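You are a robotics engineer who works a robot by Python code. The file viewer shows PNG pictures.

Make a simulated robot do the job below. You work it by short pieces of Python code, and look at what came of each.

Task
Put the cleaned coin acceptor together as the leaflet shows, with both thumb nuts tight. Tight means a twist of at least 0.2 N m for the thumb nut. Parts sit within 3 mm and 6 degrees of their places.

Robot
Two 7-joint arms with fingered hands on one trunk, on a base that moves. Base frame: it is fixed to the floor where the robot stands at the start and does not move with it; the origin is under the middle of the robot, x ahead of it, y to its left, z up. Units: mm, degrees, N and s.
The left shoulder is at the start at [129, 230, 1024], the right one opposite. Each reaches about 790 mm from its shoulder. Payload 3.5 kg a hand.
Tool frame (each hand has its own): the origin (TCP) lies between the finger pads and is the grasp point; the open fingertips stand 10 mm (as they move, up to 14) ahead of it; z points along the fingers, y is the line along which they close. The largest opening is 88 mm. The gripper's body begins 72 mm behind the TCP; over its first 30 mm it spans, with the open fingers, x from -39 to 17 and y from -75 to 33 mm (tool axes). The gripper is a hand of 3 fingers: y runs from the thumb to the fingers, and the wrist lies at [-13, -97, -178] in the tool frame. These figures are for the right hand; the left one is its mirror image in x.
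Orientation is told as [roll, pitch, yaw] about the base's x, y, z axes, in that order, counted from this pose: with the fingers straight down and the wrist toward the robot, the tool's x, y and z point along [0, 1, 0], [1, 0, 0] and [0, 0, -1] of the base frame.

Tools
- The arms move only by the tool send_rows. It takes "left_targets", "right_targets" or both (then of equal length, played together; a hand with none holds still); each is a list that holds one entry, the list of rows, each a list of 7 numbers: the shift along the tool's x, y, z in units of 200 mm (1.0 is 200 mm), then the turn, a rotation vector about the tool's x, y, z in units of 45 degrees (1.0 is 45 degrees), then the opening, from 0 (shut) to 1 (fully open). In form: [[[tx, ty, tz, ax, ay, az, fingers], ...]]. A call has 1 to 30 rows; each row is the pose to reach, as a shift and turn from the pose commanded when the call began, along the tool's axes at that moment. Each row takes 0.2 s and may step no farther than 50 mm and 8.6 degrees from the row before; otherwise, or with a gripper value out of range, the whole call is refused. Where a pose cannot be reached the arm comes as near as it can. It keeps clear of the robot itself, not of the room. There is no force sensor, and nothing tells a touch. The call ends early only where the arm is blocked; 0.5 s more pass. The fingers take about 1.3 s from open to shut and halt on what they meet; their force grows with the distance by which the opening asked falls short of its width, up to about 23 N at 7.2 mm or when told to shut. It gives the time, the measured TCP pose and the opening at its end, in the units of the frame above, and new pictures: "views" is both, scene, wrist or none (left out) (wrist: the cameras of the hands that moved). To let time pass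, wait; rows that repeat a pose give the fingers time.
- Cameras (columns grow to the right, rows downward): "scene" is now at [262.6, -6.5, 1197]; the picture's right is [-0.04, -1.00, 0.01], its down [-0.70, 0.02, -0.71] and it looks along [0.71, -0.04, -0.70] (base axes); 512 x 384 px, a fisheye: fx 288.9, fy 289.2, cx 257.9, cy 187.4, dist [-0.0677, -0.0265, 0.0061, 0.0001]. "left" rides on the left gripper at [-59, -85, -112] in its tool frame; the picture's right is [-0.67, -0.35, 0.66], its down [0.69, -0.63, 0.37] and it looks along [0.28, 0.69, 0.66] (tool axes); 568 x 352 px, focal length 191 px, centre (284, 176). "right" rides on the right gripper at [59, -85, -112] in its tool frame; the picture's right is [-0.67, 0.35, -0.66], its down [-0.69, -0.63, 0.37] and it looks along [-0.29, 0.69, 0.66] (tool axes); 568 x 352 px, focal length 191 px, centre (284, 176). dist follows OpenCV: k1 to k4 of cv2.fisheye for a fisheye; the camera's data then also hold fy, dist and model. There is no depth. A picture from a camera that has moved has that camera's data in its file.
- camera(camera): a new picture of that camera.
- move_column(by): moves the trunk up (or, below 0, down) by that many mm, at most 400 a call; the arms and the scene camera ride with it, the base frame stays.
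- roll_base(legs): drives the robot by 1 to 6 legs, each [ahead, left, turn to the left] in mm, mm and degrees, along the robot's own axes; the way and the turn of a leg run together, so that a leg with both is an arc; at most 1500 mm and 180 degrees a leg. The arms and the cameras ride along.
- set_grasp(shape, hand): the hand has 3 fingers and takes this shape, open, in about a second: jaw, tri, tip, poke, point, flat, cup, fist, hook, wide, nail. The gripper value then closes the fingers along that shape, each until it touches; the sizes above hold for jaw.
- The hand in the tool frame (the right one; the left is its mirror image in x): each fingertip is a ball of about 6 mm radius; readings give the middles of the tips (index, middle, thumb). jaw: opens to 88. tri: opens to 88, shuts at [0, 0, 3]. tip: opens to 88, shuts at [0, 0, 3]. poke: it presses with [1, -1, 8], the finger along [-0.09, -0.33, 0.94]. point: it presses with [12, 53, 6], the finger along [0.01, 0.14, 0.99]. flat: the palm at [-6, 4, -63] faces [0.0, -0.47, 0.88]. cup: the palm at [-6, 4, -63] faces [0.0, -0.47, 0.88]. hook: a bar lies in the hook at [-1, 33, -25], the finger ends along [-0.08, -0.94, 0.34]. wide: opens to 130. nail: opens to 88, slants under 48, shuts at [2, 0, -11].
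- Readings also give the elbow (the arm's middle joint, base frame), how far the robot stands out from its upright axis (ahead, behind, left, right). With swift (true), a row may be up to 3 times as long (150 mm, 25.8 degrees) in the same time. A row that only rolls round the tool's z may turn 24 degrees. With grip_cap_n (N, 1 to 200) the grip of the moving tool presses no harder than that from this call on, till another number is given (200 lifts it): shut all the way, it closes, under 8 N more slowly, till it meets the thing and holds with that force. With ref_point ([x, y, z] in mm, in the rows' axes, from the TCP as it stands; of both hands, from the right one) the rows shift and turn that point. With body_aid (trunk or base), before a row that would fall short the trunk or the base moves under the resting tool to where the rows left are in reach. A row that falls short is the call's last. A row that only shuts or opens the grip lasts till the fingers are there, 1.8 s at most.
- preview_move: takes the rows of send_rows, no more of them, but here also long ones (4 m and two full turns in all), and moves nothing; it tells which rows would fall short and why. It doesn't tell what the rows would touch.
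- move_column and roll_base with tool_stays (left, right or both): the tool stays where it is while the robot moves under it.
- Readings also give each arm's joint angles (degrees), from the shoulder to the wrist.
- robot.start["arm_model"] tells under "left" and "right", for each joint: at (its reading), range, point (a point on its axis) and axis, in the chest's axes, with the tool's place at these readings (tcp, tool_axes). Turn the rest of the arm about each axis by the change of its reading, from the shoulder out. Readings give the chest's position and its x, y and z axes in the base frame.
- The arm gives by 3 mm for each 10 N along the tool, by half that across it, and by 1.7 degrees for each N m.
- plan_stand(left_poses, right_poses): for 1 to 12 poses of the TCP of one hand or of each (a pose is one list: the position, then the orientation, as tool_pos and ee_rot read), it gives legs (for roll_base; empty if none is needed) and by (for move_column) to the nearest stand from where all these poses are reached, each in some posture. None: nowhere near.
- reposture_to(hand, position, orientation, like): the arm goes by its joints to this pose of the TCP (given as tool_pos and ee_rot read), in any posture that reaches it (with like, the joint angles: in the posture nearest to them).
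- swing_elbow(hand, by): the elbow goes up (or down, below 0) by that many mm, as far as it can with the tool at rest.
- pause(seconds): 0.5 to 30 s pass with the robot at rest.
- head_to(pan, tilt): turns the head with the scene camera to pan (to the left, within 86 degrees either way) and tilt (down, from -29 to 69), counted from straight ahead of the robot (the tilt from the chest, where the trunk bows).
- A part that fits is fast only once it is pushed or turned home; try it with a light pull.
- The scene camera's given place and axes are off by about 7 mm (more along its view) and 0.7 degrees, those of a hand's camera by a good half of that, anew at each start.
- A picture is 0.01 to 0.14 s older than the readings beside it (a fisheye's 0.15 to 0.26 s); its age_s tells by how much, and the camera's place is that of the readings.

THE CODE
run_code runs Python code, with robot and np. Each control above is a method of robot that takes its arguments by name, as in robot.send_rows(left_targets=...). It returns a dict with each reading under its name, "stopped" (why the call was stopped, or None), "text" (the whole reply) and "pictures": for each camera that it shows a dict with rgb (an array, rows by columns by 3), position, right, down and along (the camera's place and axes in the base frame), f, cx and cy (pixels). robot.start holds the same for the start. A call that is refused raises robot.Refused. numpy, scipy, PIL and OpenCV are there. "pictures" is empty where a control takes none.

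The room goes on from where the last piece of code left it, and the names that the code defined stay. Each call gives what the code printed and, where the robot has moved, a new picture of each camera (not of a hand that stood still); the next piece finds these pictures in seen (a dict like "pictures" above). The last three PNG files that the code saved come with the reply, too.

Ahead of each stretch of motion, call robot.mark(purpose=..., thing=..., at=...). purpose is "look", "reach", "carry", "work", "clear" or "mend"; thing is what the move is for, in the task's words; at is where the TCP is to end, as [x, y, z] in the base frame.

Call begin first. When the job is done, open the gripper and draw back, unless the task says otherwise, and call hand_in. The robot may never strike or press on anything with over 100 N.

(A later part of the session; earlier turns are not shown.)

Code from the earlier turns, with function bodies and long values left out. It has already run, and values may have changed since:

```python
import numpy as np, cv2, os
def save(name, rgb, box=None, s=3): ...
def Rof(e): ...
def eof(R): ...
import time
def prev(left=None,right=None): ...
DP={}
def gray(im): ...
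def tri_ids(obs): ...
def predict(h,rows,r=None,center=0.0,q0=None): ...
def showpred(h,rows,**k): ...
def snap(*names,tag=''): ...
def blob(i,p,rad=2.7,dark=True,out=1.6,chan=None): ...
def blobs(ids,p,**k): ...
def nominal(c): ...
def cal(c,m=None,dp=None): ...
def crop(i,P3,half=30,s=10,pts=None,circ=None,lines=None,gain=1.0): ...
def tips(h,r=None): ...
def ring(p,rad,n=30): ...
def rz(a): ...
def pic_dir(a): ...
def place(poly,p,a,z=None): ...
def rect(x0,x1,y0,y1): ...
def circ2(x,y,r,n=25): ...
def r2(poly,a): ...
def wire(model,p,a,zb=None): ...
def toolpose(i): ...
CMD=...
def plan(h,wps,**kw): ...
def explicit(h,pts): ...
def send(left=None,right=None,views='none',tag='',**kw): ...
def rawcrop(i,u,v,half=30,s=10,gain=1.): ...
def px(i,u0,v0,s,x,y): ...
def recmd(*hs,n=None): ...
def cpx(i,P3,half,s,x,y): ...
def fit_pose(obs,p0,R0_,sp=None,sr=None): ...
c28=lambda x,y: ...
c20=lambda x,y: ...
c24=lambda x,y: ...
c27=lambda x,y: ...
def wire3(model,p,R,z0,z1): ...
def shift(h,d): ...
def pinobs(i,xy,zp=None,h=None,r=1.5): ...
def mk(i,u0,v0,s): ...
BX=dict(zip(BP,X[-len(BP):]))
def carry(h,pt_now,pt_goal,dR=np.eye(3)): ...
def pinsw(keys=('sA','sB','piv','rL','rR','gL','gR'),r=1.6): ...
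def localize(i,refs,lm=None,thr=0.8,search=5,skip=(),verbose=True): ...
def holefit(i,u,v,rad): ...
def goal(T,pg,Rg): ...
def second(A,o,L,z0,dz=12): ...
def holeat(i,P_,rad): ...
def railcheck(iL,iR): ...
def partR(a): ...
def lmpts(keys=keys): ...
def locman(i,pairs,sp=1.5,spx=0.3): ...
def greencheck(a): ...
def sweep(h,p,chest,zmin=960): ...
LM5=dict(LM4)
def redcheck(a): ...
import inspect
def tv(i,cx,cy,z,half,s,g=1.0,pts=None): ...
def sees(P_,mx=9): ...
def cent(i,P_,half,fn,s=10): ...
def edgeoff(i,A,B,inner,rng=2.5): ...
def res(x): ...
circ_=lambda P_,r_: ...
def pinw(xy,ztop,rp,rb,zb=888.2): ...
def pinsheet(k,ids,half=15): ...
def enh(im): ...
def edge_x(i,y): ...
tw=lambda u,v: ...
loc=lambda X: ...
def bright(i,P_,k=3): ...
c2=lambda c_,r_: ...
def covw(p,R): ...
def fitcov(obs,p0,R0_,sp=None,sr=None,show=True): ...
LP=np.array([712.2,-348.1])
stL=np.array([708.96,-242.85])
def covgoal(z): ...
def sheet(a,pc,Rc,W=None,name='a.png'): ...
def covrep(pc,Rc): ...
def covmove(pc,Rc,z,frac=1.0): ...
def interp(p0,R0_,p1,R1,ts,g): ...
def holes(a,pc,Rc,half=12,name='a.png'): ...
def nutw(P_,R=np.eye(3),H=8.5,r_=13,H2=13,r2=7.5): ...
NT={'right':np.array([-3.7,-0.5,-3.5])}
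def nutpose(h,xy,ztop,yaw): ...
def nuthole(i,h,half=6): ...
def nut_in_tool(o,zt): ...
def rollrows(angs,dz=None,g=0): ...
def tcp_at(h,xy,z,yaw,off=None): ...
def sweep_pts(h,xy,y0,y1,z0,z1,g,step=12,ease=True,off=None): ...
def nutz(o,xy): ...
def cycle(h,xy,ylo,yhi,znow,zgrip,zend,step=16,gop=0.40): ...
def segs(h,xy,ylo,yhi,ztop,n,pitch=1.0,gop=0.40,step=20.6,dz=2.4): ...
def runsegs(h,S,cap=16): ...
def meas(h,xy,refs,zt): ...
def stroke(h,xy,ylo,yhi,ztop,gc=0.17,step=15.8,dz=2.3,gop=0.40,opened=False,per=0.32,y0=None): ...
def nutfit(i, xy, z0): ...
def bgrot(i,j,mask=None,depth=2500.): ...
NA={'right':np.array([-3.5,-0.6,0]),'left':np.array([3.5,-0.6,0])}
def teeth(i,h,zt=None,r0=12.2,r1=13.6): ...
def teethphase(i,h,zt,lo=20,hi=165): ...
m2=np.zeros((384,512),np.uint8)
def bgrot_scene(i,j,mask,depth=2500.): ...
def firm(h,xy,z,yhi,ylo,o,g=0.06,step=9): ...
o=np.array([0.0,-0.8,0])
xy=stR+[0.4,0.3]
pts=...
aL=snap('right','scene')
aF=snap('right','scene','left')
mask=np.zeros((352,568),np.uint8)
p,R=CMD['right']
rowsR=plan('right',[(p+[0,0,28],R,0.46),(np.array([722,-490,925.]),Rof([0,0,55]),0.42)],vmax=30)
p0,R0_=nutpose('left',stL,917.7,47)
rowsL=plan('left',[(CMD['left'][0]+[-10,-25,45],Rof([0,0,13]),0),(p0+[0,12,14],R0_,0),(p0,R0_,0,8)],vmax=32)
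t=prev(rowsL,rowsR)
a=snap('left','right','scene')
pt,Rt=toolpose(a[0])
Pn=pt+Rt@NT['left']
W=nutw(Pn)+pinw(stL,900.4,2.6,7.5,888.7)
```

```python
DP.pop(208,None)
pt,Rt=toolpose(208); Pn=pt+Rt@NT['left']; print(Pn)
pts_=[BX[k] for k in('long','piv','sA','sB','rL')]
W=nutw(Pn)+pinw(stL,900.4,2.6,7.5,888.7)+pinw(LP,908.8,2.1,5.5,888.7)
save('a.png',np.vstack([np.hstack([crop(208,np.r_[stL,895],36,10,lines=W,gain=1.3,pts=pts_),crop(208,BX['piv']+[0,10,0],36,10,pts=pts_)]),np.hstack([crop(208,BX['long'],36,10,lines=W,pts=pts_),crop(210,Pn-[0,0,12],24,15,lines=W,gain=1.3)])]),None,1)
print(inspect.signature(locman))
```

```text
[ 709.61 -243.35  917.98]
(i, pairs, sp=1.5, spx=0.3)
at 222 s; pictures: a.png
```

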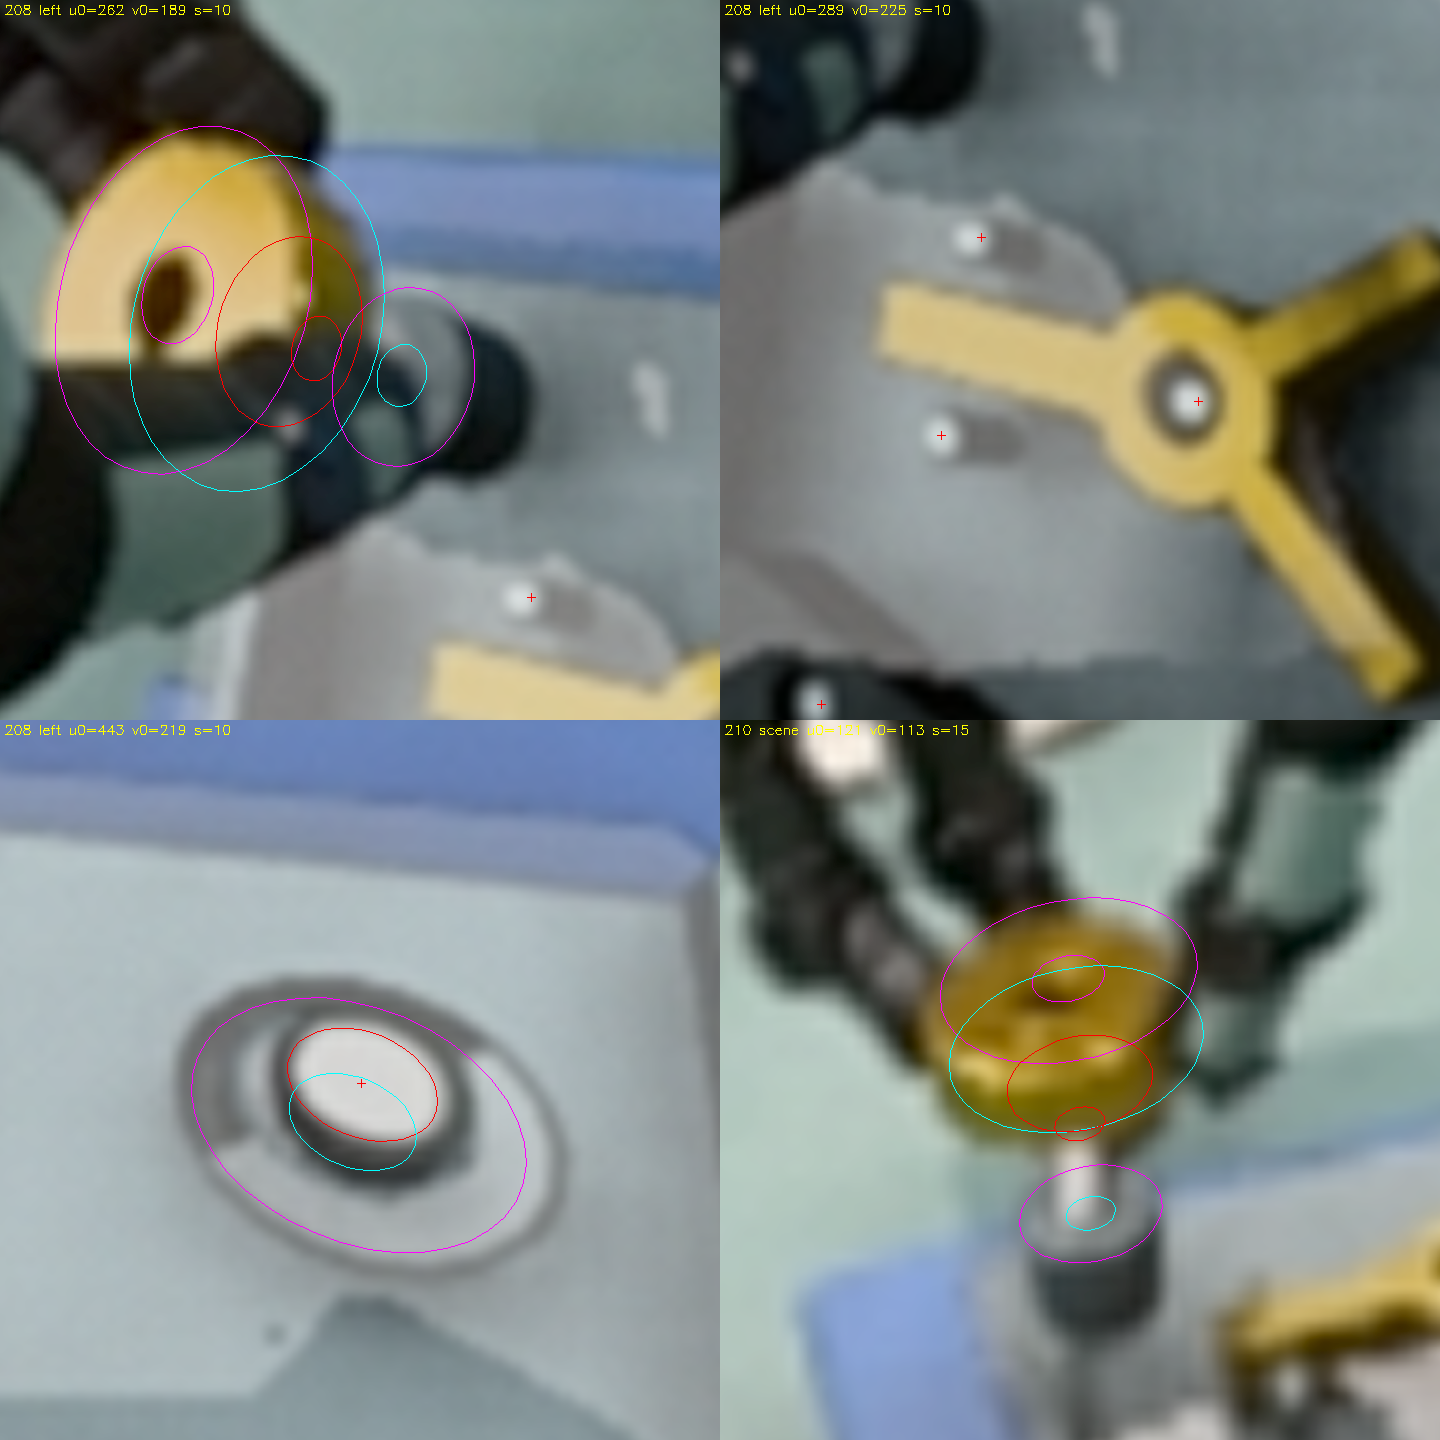

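```python
o=nuthole(208,'left'); print(o)
s=(210,121+(1052-720)/15,113+(1000-720)/15); print(s)
print(tri_ids([o,s]))
print(toolpose(208))
print(nutz(o,stL[:2]))
Pn=np.r_[stL[:2],917.7]; W=nutw(Pn)+pinw(stL[:2],900.4,2.5,2.5,891.7)
save('a.png',np.hstack([crop(208,Pn-[0,0,10],36,10,lines=W,gain=1.3),crop(210,Pn-[0,0,10],24,15,lines=W)]),None,1)
save('b.png',crop(209,Pn-[0,0,10],30,14,lines=W),None,1)
```

```text
(208, np.float64(278.2398384077784), np.float64(219.27282815461777))
(210, 143.13333333333333, 131.66666666666666)
(array([ 708.66, -241.3 ,  916.8 ]), [array([0.3, 0.3]), array([-0.1, -0.1])])
(array([ 714.07, -246.19,  915.17]), array([[-0.73,  0.69, -0.  ],
       [ 0.69,  0.73,  0.  ],
       [ 0.  ,  0.  , -1.  ]]))
(array([ 708.71, -242.83,  918.72]), array([-0.25,  0.02]))
at 222 s; pictures: a.png, b.png
```

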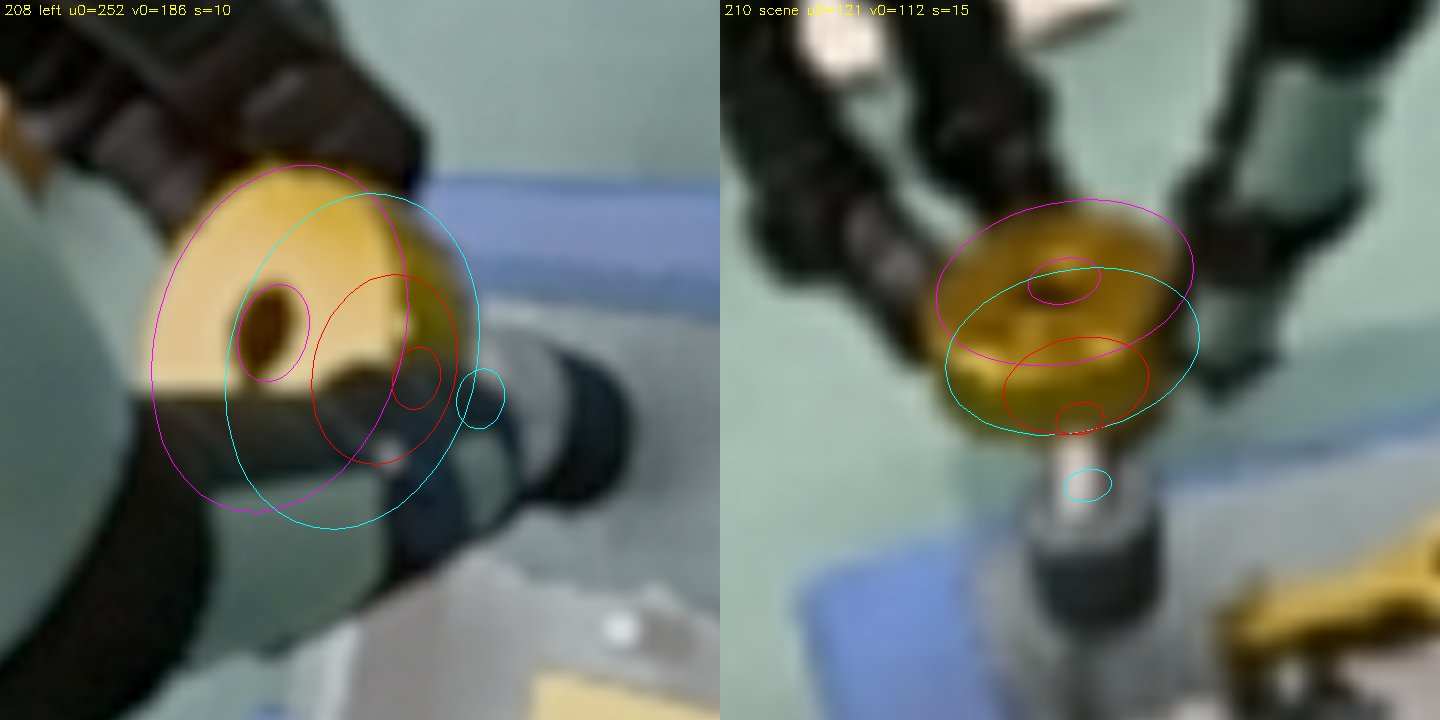

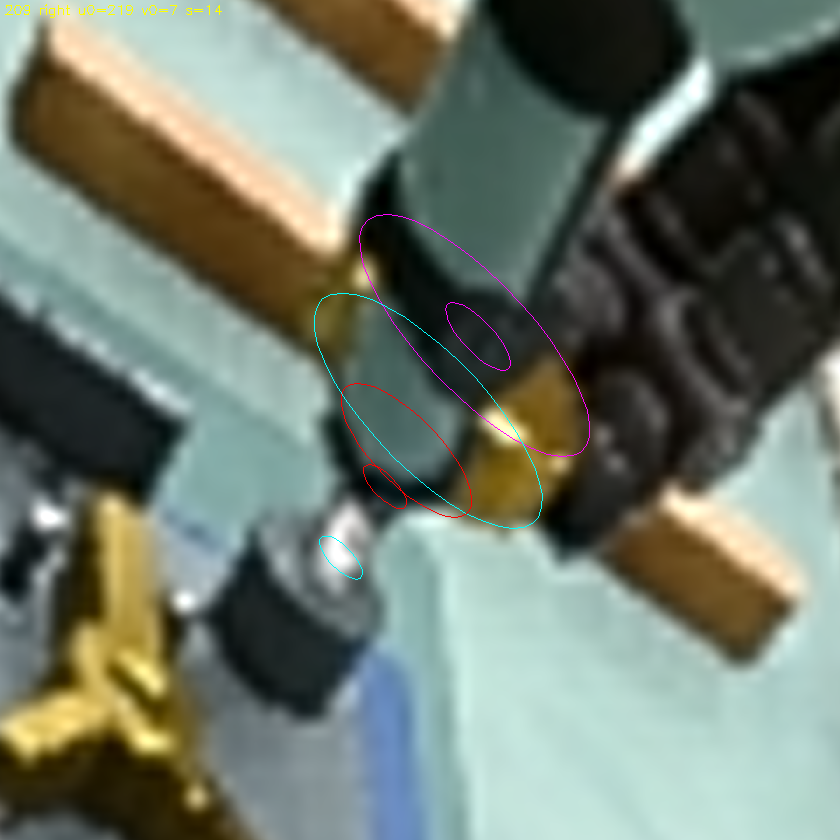

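```python
print({k:v for k,v in LM5.items()})
a=snap('left','left','scene')
for i in a[:2]:
    print(toolpose(i)[0], nutz(nuthole(i,'left'),stL[:2]))
t=np.linspace(0,2*np.pi,40); C=np.c_[np.cos(t),np.sin(t),np.zeros(40)]
W=[np.r_[stL[:2],z]+6.5*C for z in (887.5,876)]+pinw(stL[:2],900.4,2.5,2.5,887.5)+pinw((711.3,-318.3),897.3,2.1,2.1,891.7)+pinw(LP[:2],908.8,2.1,2.1,891.7)
save('a.png',np.hstack([crop(a[0],np.r_[711,-290,890],90,5,lines=W,gain=1.3),crop(153,np.r_[711,-290,890],90,5,lines=W,gain=1.3)]),None,1)
save('b.png',np.hstack([crop(166,np.r_[stL[:2],890],20,18,lines=W,gain=1.3),crop(210,np.r_[stL[:2],890],20,18,lines=W,gain=1.3)]),None,1)
```

```text
{'tabL': (array([ 658.3, -200.5,  857.2]), 7.0), 'tabR': (array([ 673.76, -395.76,  856.16]), 7.0), 'bFL': (array([ 594.96, -220.19,  867.66]), 8.0), 'bFR': (array([ 603.85, -385.83,  869.58]), 8.0), 'pFR': (array([ 617.66, -369.17,  876.87]), 5.0), 'long': (array([ 712.66, -348.27,  907.12]), 5.0), 'stL': (array([ 709.6 , -242.99,  888.31]), 10.0), 'bBL': (array([ 732.5, -212. ,  868. ]), 7.0), 'pFL': (array([ 609., -236.,  877.]), 8.0), 'knob': (array([ 758., -243.,  865.]), 12.0), 'stRtop': (array([ 626.82, -355.05,  900.77]), 4.0), 'bossR': (array([ 626.81, -355.32,  888.09]), 9.0), 'gLh': (array([ 630.66, -317.16,  887.48]), 7.0), 'gRh': (array([ 631.52, -332.08,  887.31]), 7.0), 'rLh': (array([ 659.05, -252.41,  887.33]), 7.0), 'rRh': (array([ 649.33, -295.25,  887.25]), 7.0), 'pivh': (array([ 688.5 , -278.04,  887.02]), 7.0), 'sB': (array([ 680.01, -258.16,  886.25]), 4.0)}
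snap {'left': 212, 'scene': 213}
[ 714.07 -246.19  915.17] (array([ 708.71, -242.83,  918.71]), array([-0.25,  0.02]))
[ 714.07 -246.19  915.17] (array([ 708.71, -242.83,  918.72]), array([-0.25,  0.02]))
at 222 s; pictures: a.png, b.png
```

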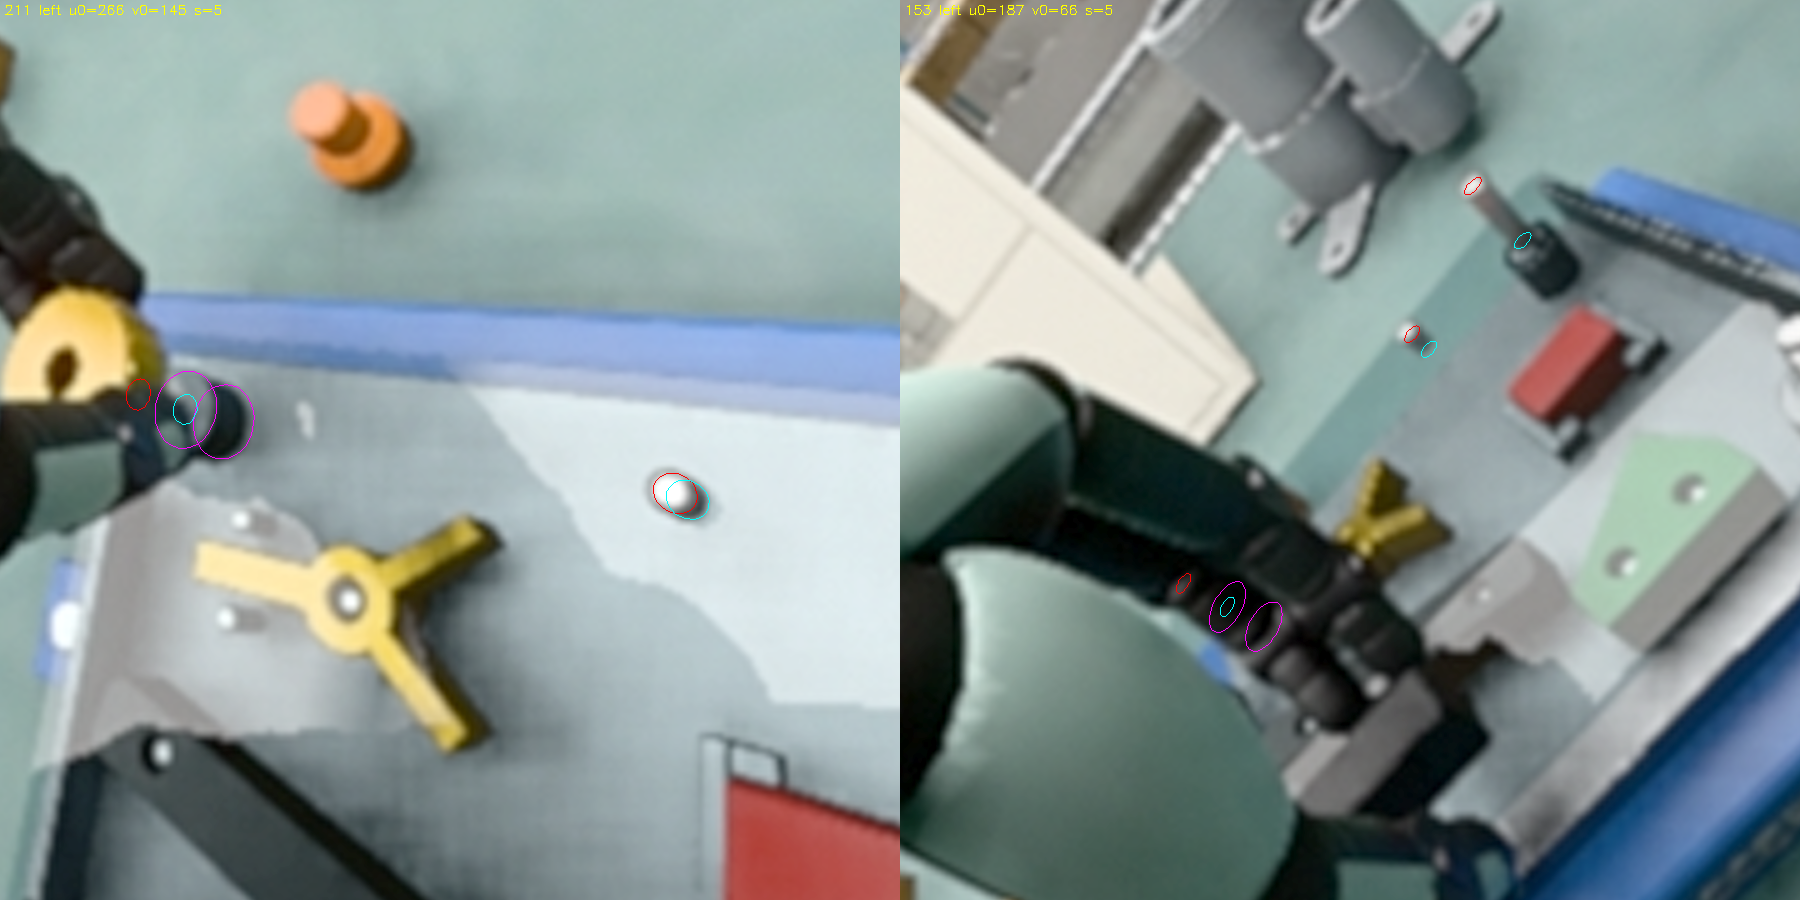

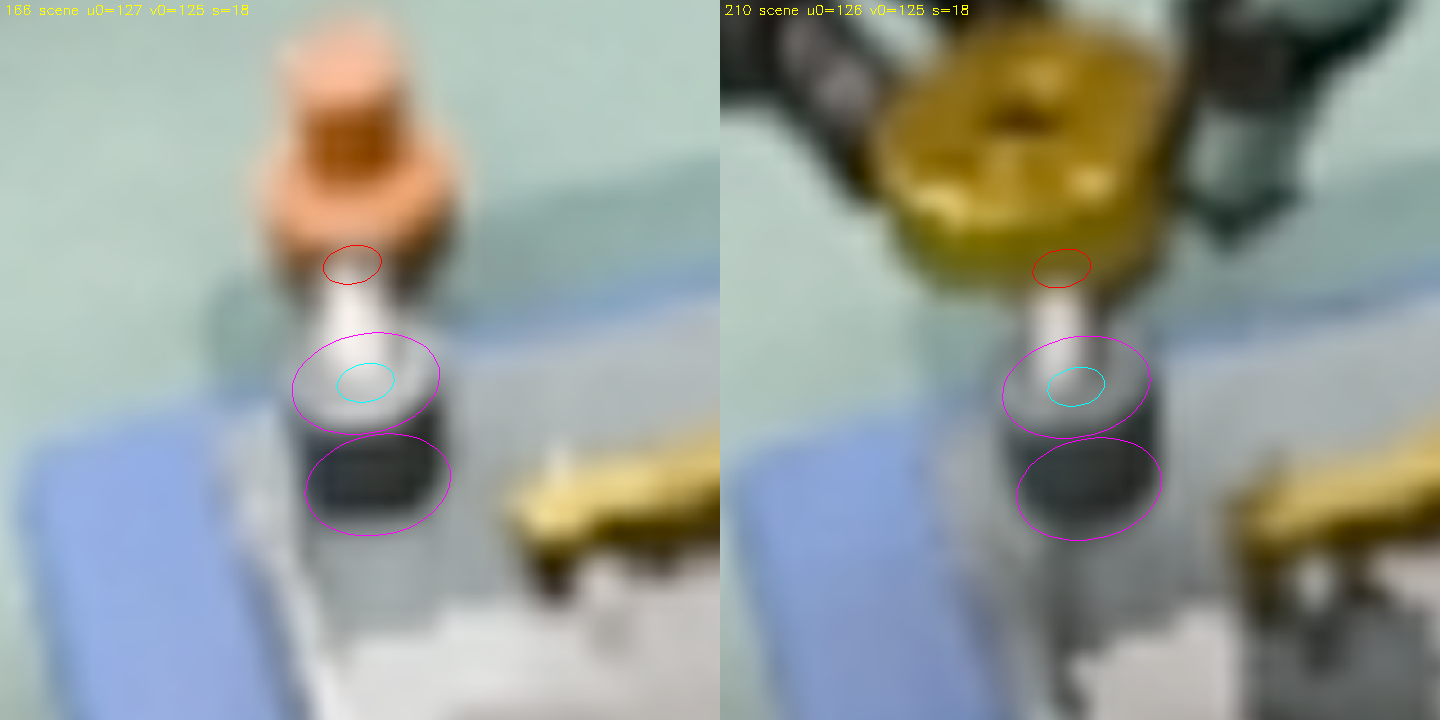

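```python
p0,R0_=CMD['left']; d=np.array([0.55,-1.2,0])
robot.mark(purpose='carry',thing='thumb nut',at=list(map(float,p0+d-[0,0,7.2])))
r=send(left=explicit('left',[(p0+d-[0,0,1.5],R0_,0.0),(p0+d-[0,0,3.2],R0_,0.0),(p0+d-[0,0,5.2],R0_,0.0),(p0+d-[0,0,7.2],R0_,0.0)]),grip_cap_n=16)
time.sleep(0.3); a=snap('left','scene'); localize(a[1],[210,166],LM5,skip=('stL','knob'))
o=nuthole(a[0],'left'); print(o,toolpose(a[0])[0],nutz(o,stL[:2]))
Pn=np.r_[stL[:2],910.5]; W=nutw(Pn)+[np.r_[stL[:2],z]+6.5*C for z in (887.5,876)]
save('a.png',np.hstack([crop(a[0],Pn-[0,0,10],36,10,lines=W,gain=1.3),crop(a[1],Pn-[0,0,10],24,15,lines=W)]),None,1)
```

```text
t 223.4 stopped None chest [184.7, -166.2, 995.0]
  left cmd [ 714.  -246.9  907.7] [ 0.  0. 47.] read-cmd [-0.1 -1.4  1. ] [ 0.21  0.08 -0.4 ] gap 15.4 elb [508.1, -49.5, 1088.0] 
    q [131.0, 10.5, -86.4, 53.9, 126.1, -130.3, 159.6] tips [[-5.3, 10.1, 3.5], [9.3, 14.9, 3.2], [-0.2, -14.4, 2.5]]
snap {'left': 214, 'scene': 215}
215 scene dp [-0.38 -0.22 -0.04  0.01 -0.01 -0.  ] {'tabL': 0.1, 'tabR': 0.1, 'bFL': 0.1, 'bFR': 0.0, 'pFR': 0.1, 'long': 0.4, 'bBL': 0.4, 'pFL': 0.1, 'stRtop': 0.3, 'bossR': 0.2, 'gLh': 0.1, 'gRh': 0.0, 'rRh': 0.0, 'pivh': 0.1, 'sB': 0.4}
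(214, np.float64(277.90959837418006), np.float64(220.21424727654045)) [ 713.94 -248.39  908.69] (array([ 707.98, -242.79,  910.09]), array([-0.98,  0.06]))
at 223 s; pictures: scene, left, a.png
```

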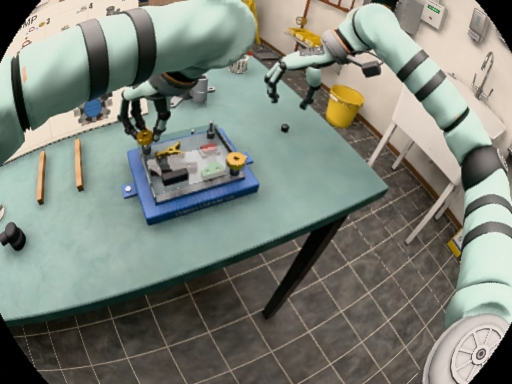

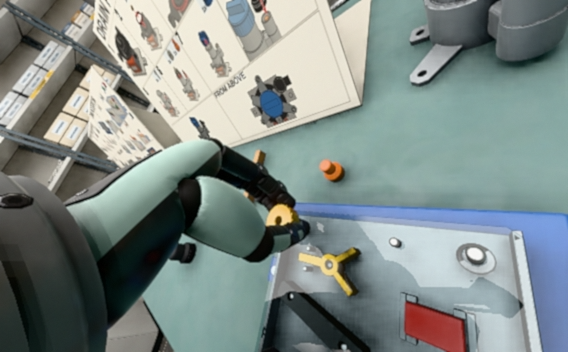

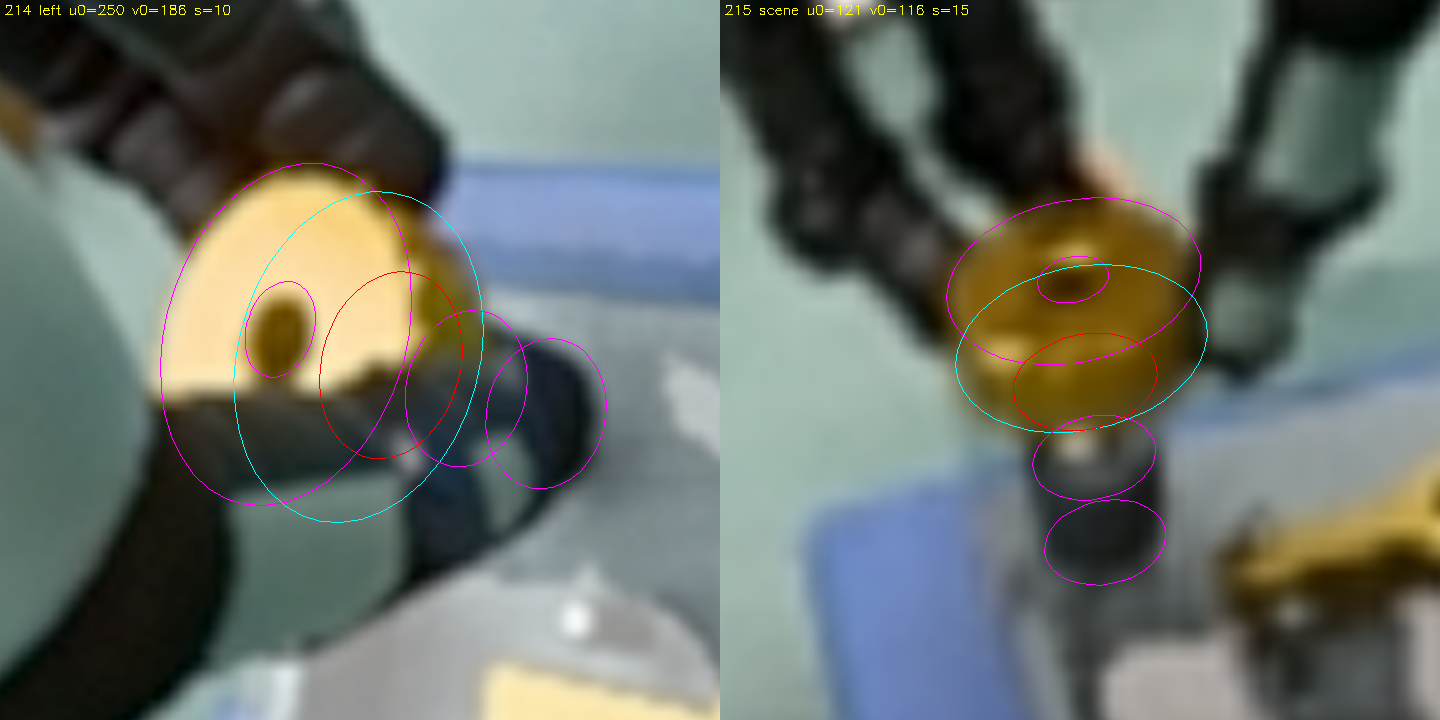

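```python
p0,R0_=CMD['left']; oL=R0_.T@np.r_[stL[:2]-p0[:2],0]; print(oL)
pts=sweep_pts('left',stL[:2],47,41,p0[2],p0[2]-0.6,0.0,off=oL)+sweep_pts('left',stL[:2],41,-110,p0[2]-0.6,p0[2]-1.0,0.0,14,off=oL)
rows=explicit('left',pts)
print(robot.preview_move(left_targets=[rows])['text'][:400])
robot.mark(purpose='work',thing='thumb nut',at=list(map(float,pts[-1][0])))
r=send(left=rows,grip_cap_n=16)
time.sleep(0.3); a=snap('left','scene'); localize(a[1],[210,166],LM5,skip=('stL','knob'))
o=nuthole(a[0],'left'); print(o,toolpose(a[0])[0],nutz(o,stL[:2]))
Pn=np.r_[stL[:2],910]; W=nutw(Pn)+[np.r_[stL[:2],z]+6.5*C for z in (887.5,876)]
save('a.png',np.hstack([crop(a[0],Pn-[0,0,10],36,10,lines=W,gain=1.3),crop(a[1],Pn-[0,0,10],24,15,lines=W)]),None,1)
```

```text
[ 6.42 -0.5  -0.  ]
every row is in reach
left fingertips at the last pose, as now bent (base frame): [[695.0, -250.0, 904.0], [706.0, -259.0, 904.0], [708.0, -228.0, 905.0]]
t 226.3 stopped None chest [183.8, -164.3, 994.9]
  left cmd [ 702.8 -241.1  906.7] [   0.    0. -110.] read-cmd [-0.4  0.2  1.1] [-0.38  0.14 -0.  ] gap 15.1 elb [541.3, 32.2, 995.0] 
    q [106.6, 19.0, -42.3, 51.0, 134.4, -111.1, -19.4] tips [[-6.1, 8.9, 3.5], [9.4, 14.8, 2.8], [-2.0, -14.2, 1.4]]
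snap {'left': 216, 'scene': 217}
217 scene dp [ 0.21 -0.55  0.   -0.    0.01  0.01] {'tabL': 0.1, 'tabR': 0.4, 'bFL': 0.1, 'bFR': 0.0, 'pFR': 0.0, 'long': 0.3, 'bBL': 0.2, 'pFL': 0.2, 'stRtop': 0.4, 'bossR': 0.4, 'gLh': 0.1, 'gRh': 0.2, 'rRh': 0.4, 'pivh': 0.1, 'sB': 1.1}
(216, np.float64(279.5231436317021), np.float64(221.61441478090137)) [ 702.46 -240.96  907.8 ] (array([ 710.33, -242.34,  908.32]), array([1.37, 0.51]))
at 226 s; pictures: scene, left, a.png
```

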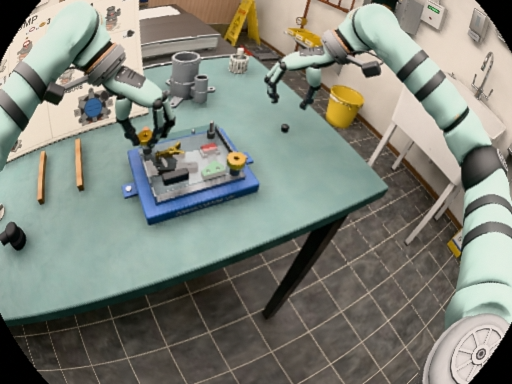

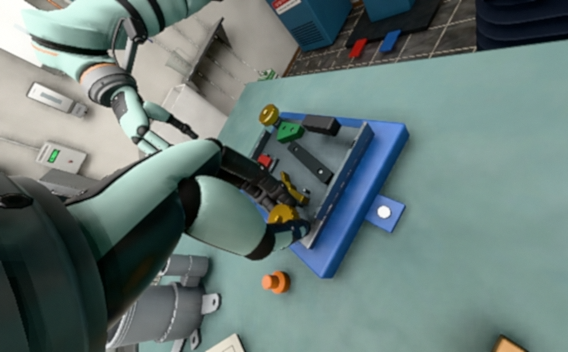

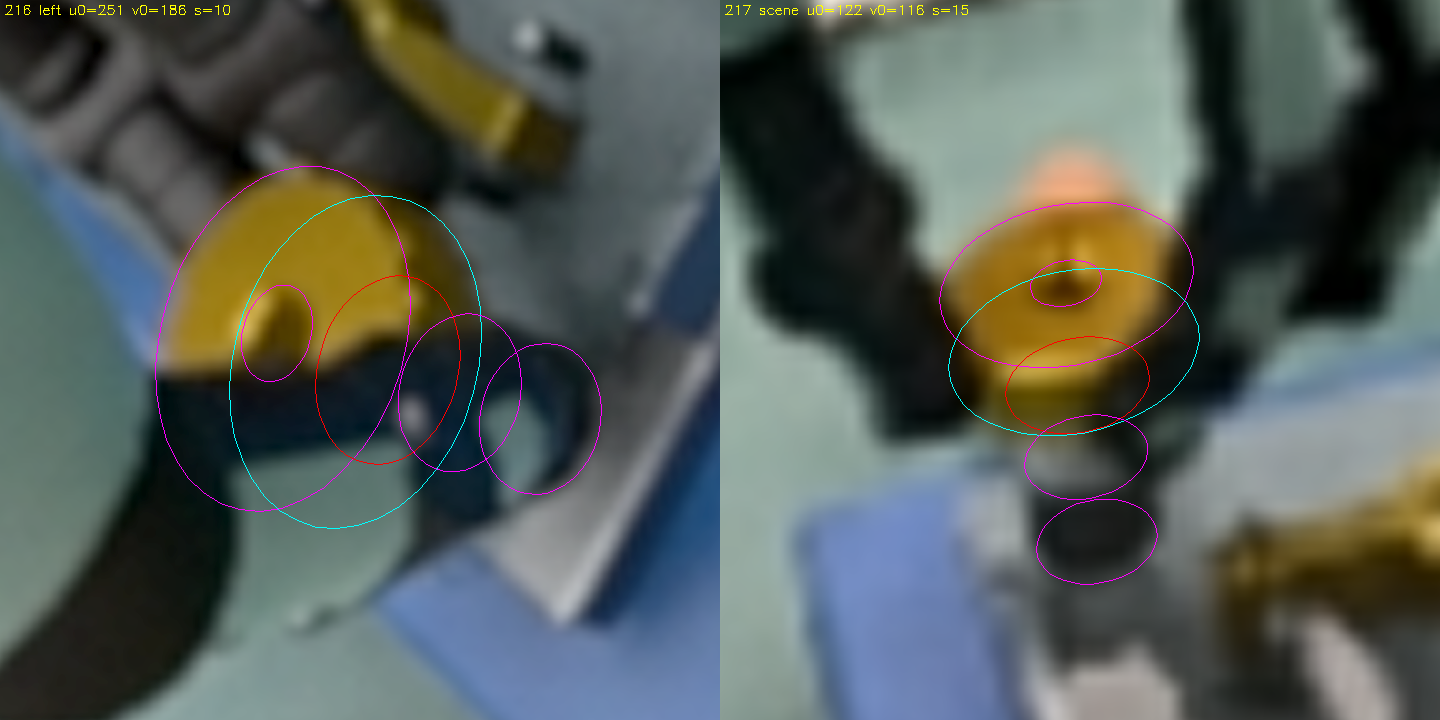

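```python
def strokes(h,xy,ylo,yhi,z0,n,per=0.35,opened=False,endopen=False):
    S=[]; sv=CMD[h]; y0=eof(CMD[h][1])[2]
    for k in range(n):
        B,F=stroke(h,xy,ylo,yhi,z0-per*k,per=per,y0=y0,opened=(opened and k==0))
        S+=[B,F]; CMD[h]=(F[-1][0],F[-1][1]); y0=ylo
    CMD[h]=sv; return S
S=strokes('left',stL[:2],-110,47,909.8,4)
print([len(s) for s in S])
robot.mark(purpose='work',thing='thumb nut',at=list(map(float,S[-1][-1][0])))
r=runsegs('left',S)
NT['left']=np.array([3.5,-0.6,-2.5])
def measL(zt,refs=[216]):
    time.sleep(0.3); a=snap('left','scene','right'); localize(a[1],[210,166],LM5,skip=('stL','knob'),verbose=False); localize(a[0],refs,LM5,thr=0.7,skip=('stL','knob'))
    o=nuthole(a[0],'left'); print(o,toolpose(a[0])[0],nutz(o,stL[:2]))
    Pn=np.r_[stL[:2],zt]; W=nutw(Pn)+[np.r_[stL[:2],z]+6.5*C for z in (887.5,876)]
    save('a.png',np.hstack([crop(a[0],Pn-[0,0,10],36,10,lines=W,gain=1.3),crop(a[1],Pn-[0,0,10],24,15,lines=W)]),None,1)
    save('b.png',np.hstack([crop(a[2],Pn-[0,0,10],24,15,lines=W)]),None,1); return a
localize(216,[136,141,153,109,118],LM5,thr=0.7,skip=('stL','knob'))
a=measL(908.3)
```

```text
[9, 12, 9, 12, 9, 12, 9, 12]
t 233.3 stopped None chest [183.8, -167.1, 998.3]
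  left cmd [ 711.9 -244.8  907.2] [ 0.  0. 47.] read-cmd [-0.4 -1.9 -1.8] [ 0.08 -0.21 -0.1 ] gap 28.2 elb [505.0, -48.0, 1096.4] 
    q [131.5, 11.0, -88.6, 55.7, 126.7, -128.1, 159.9] tips [[-4.9, 19.8, 3.2], [9.8, 19.5, 3.0], [0.5, -20.6, 2.2]]
t 238.1 stopped None chest [183.9, -166.9, 998.0]
  left cmd [ 711.9 -244.8  906.8] [ 0.  0. 47.] read-cmd [-1.6 -1.7 -0.2] [ 0.22 -0.2   0.1 ] gap 26.1 elb [505.4, -46.4, 1099.2] 
    q [132.3, 10.9, -90.1, 55.4, 127.7, -127.1, 159.4] tips [[-4.7, 17.6, 2.3], [9.8, 19.5, 3.0], [0.8, -18.3, 1.5]]
t 242.8 stopped None chest [184.6, -166.1, 996.8]
  left cmd [ 711.9 -244.8  906.4] [ 0.  0. 47.] read-cmd [ 1.5 -2.   0.5] [ 0.   -0.14 -0.  ] gap 28.1 elb [504.3, -46.3, 1097.3] 
    q [132.8, 11.3, -90.8, 55.7, 127.8, -126.0, 158.7] tips [[-4.5, 18.6, 3.1], [9.3, 20.0, 3.3], [0.4, -17.1, 1.7]]
t 245.7 stopped None chest [182.8, -164.4, 998.0]
  left cmd [ 705.5 -242.2  905.9] [   0.    0. -110.] read-cmd [-1.5  1.1  0.6] [-0.07 -0.19  0.1 ] gap 18.1 elb [540.7, 30.3, 1000.0] 
    q [107.0, 19.0, -44.3, 49.8, 134.9, -109.6, -21.0] tips [[-5.7, 10.8, 3.3], [9.4, 15.6, 2.9], [-2.2, -14.7, 1.8]]
216 left dp [ 0.35 -1.02  0.74  0.01  0.01  0.03] {'tabL': 0.3, 'bFL': 1.7, 'bBL': 1.0, 'pFL': 0.4, 'gLh': 1.0, 'gRh': 0.8, 'sB': 0.3}
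   tool [ 701.4  -241.7   907.47] [   0.07   -0.41 -109.99] tool-cmd [-4.06  0.51  1.57]
snap {'left': 218, 'scene': 219, 'right': 220}
218 left dp [ 0.   -1.16  0.81 -0.01  0.01 -0.02] {'tabL': 0.0, 'tabR': 0.3, 'bFL': 0.0, 'bFR': 0.3, 'pFR': 0.1, 'bBL': 0.0, 'pFL': 0.2, 'bossR': 0.1, 'gLh': 0.0, 'gRh': 0.2, 'rLh': 0.3, 'rRh': 0.1, 'sB': 0.1}
   tool [ 703.08 -242.21  906.37] [   0.22   -0.   -109.86] tool-cmd [-2.38  0.01  0.47]
(218, np.float64(280.76516754011203), np.float64(218.80341644328675)) [ 703.08 -242.21  906.37] (array([ 708.36, -243.06,  907.91]), array([-0.6 , -0.21]))
at 246 s; pictures: scene, a.png, b.png
```

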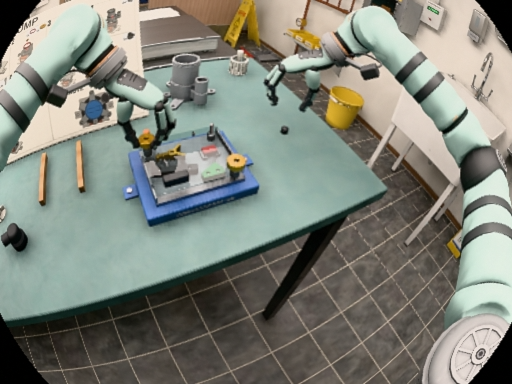

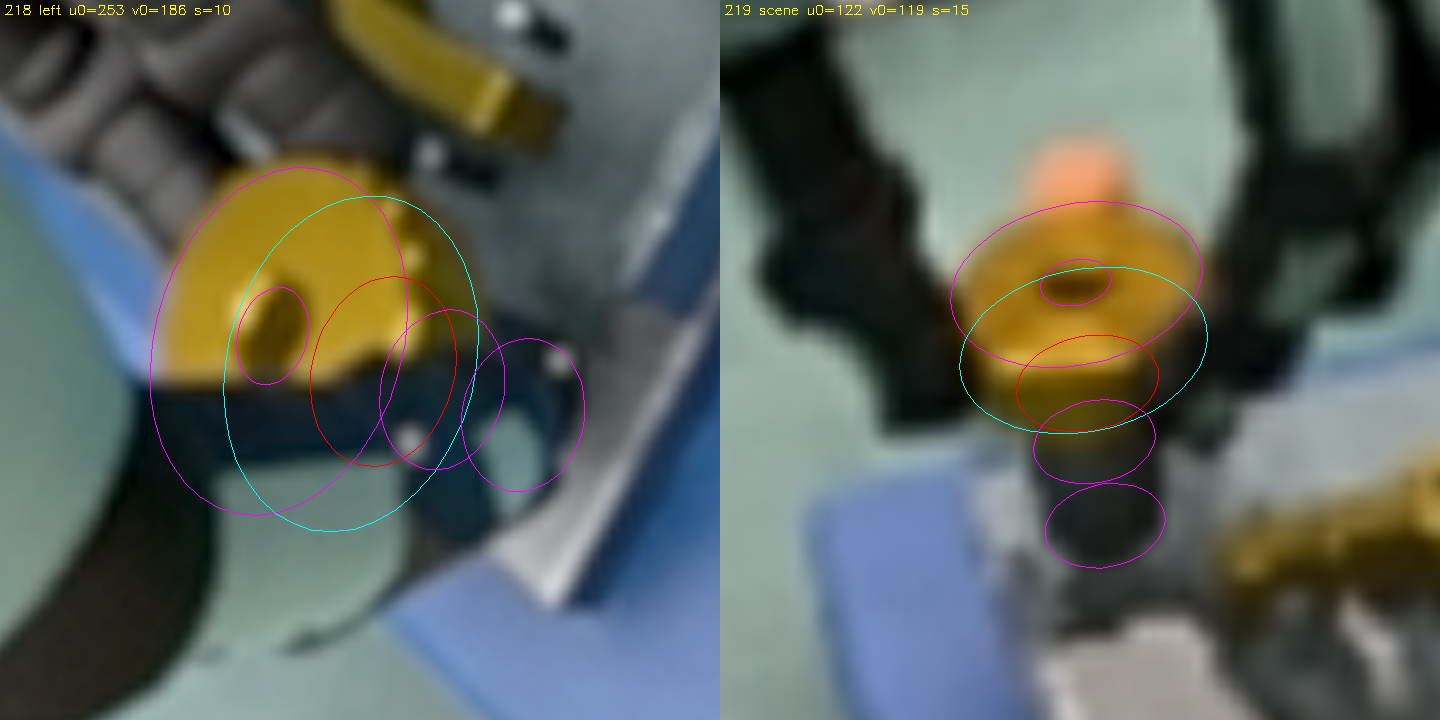

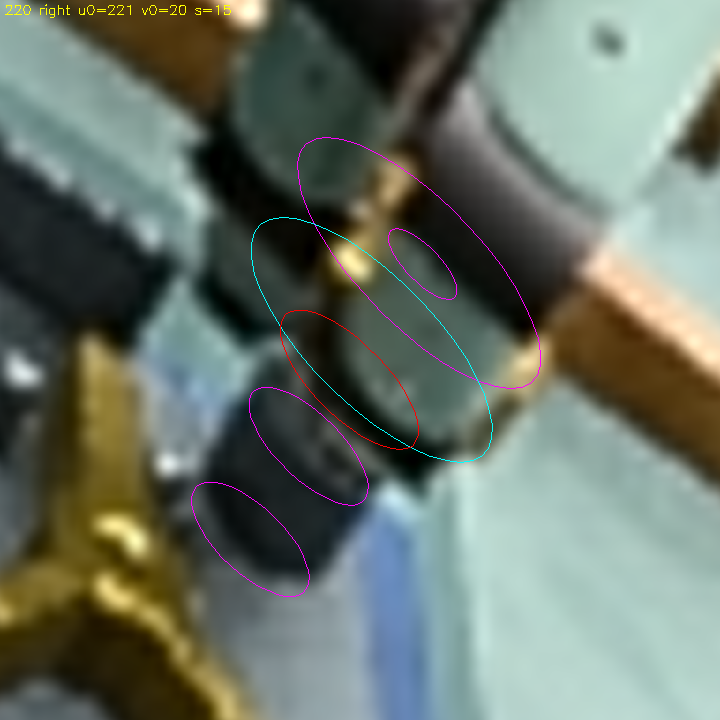

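```python
NA['left']=np.array([4.2,-0.6,0.])
S=strokes('left',stL[:2],-110,47,908.1,6)[:-1]
S[-1][-1]=S[-1][-1][:2]+(0.40,)
robot.mark(purpose='work',thing='thumb nut',at=list(map(float,S[-1][-1][0])))
r=runsegs('left',S)
NT['left']=np.array([4.2,-0.6,-2.3])
a=measL(906.3,refs=[208,211,214,153])
print(teethphase(a[0],'left',906.3))
```

```text
t 252.2 stopped None chest [184.2, -165.7, 998.4]
  left cmd [ 712.4 -245.3  905.4] [ 0.  0. 47.] read-cmd [-0.  -1.9  0. ] [-0.28 -0.15 -0.1 ] gap 29.2 elb [503.7, -49.9, 1100.7] 
    q [132.7, 11.0, -91.5, 55.7, 127.7, -124.9, 158.4] tips [[-5.3, 18.9, 3.1], [8.2, 20.2, 3.4], [0.1, -17.2, 2.0]]
t 257.0 stopped None chest [183.1, -165.6, 997.5]
  left cmd [ 712.4 -245.3  905.1] [ 0.  0. 47.] read-cmd [-0.1 -1.4  0.3] [ 0.22 -0.35  0.1 ] gap 27.1 elb [500.9, -51.7, 1104.2] 
    q [133.5, 10.7, -93.1, 55.5, 128.5, -123.9, 157.6] tips [[-5.3, 18.9, 3.1], [9.3, 19.9, 3.4], [0.2, -20.1, 3.0]]
t 261.7 stopped None chest [182.1, -166.9, 1002.0]
  left cmd [ 712.4 -245.3  904.8] [ 0.  0. 47.] read-cmd [ 0.1 -2.4  0.8] [-0.13 -0.43 -0.  ] gap 26.9 elb [502.4, -48.6, 1099.6] 
    q [131.8, 10.8, -91.3, 55.6, 126.9, -124.6, 158.4] tips [[-5.0, 13.8, 2.0], [8.5, 18.8, 1.9], [-1.4, -15.4, 0.6]]
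t 266.4 stopped None chest [183.7, -167.9, 997.5]
  left cmd [ 712.4 -245.3  904.4] [ 0.  0. 47.] read-cmd [ 0.7 -2.4 -1. ] [ 0.15 -0.28  0.1 ] gap 28.2 elb [506.4, -47.8, 1100.4] 
    q [132.4, 10.7, -91.2, 55.4, 127.5, -125.5, 158.7] tips [[-4.9, 15.3, 2.2], [9.8, 18.8, 2.1], [-1.2, -14.9, 1.1]]
t 271.1 stopped None chest [182.3, -166.4, 997.7]
  left cmd [ 712.4 -245.3  904. ] [ 0.  0. 47.] read-cmd [ 0.8 -1.8  0. ] [ 0.08 -0.35  0.1 ] gap 36.6 elb [501.9, -53.2, 1100.4] 
    q [133.1, 10.7, -92.6, 55.3, 128.0, -124.2, 157.9] tips [[-4.3, 23.9, 2.8], [9.2, 23.6, 3.0], [-0.2, -24.3, 2.1]]
snap {'left': 221, 'scene': 222, 'right': 223}
221 left dp [-0.1   0.39 -0.89  0.07  0.02  0.06] {'tabL': 1.7, 'long': 0.3, 'rLh': 0.6, 'pivh': 0.1, 'sB': 0.8}
   tool [ 712.71 -247.81  904.61] [-0.16 -0.41 46.9 ] tool-cmd [ 0.27 -2.53  0.56]
(221, np.float64(278.6590475064755), np.float64(218.40097252372243)) [ 712.71 -247.81  904.61] (array([ 708.13, -242.79,  906.23]), array([-0.83,  0.06]))
(np.float64(15.8), np.float64(11.4))
at 271 s; pictures: scene, left, a.png, b.png
```

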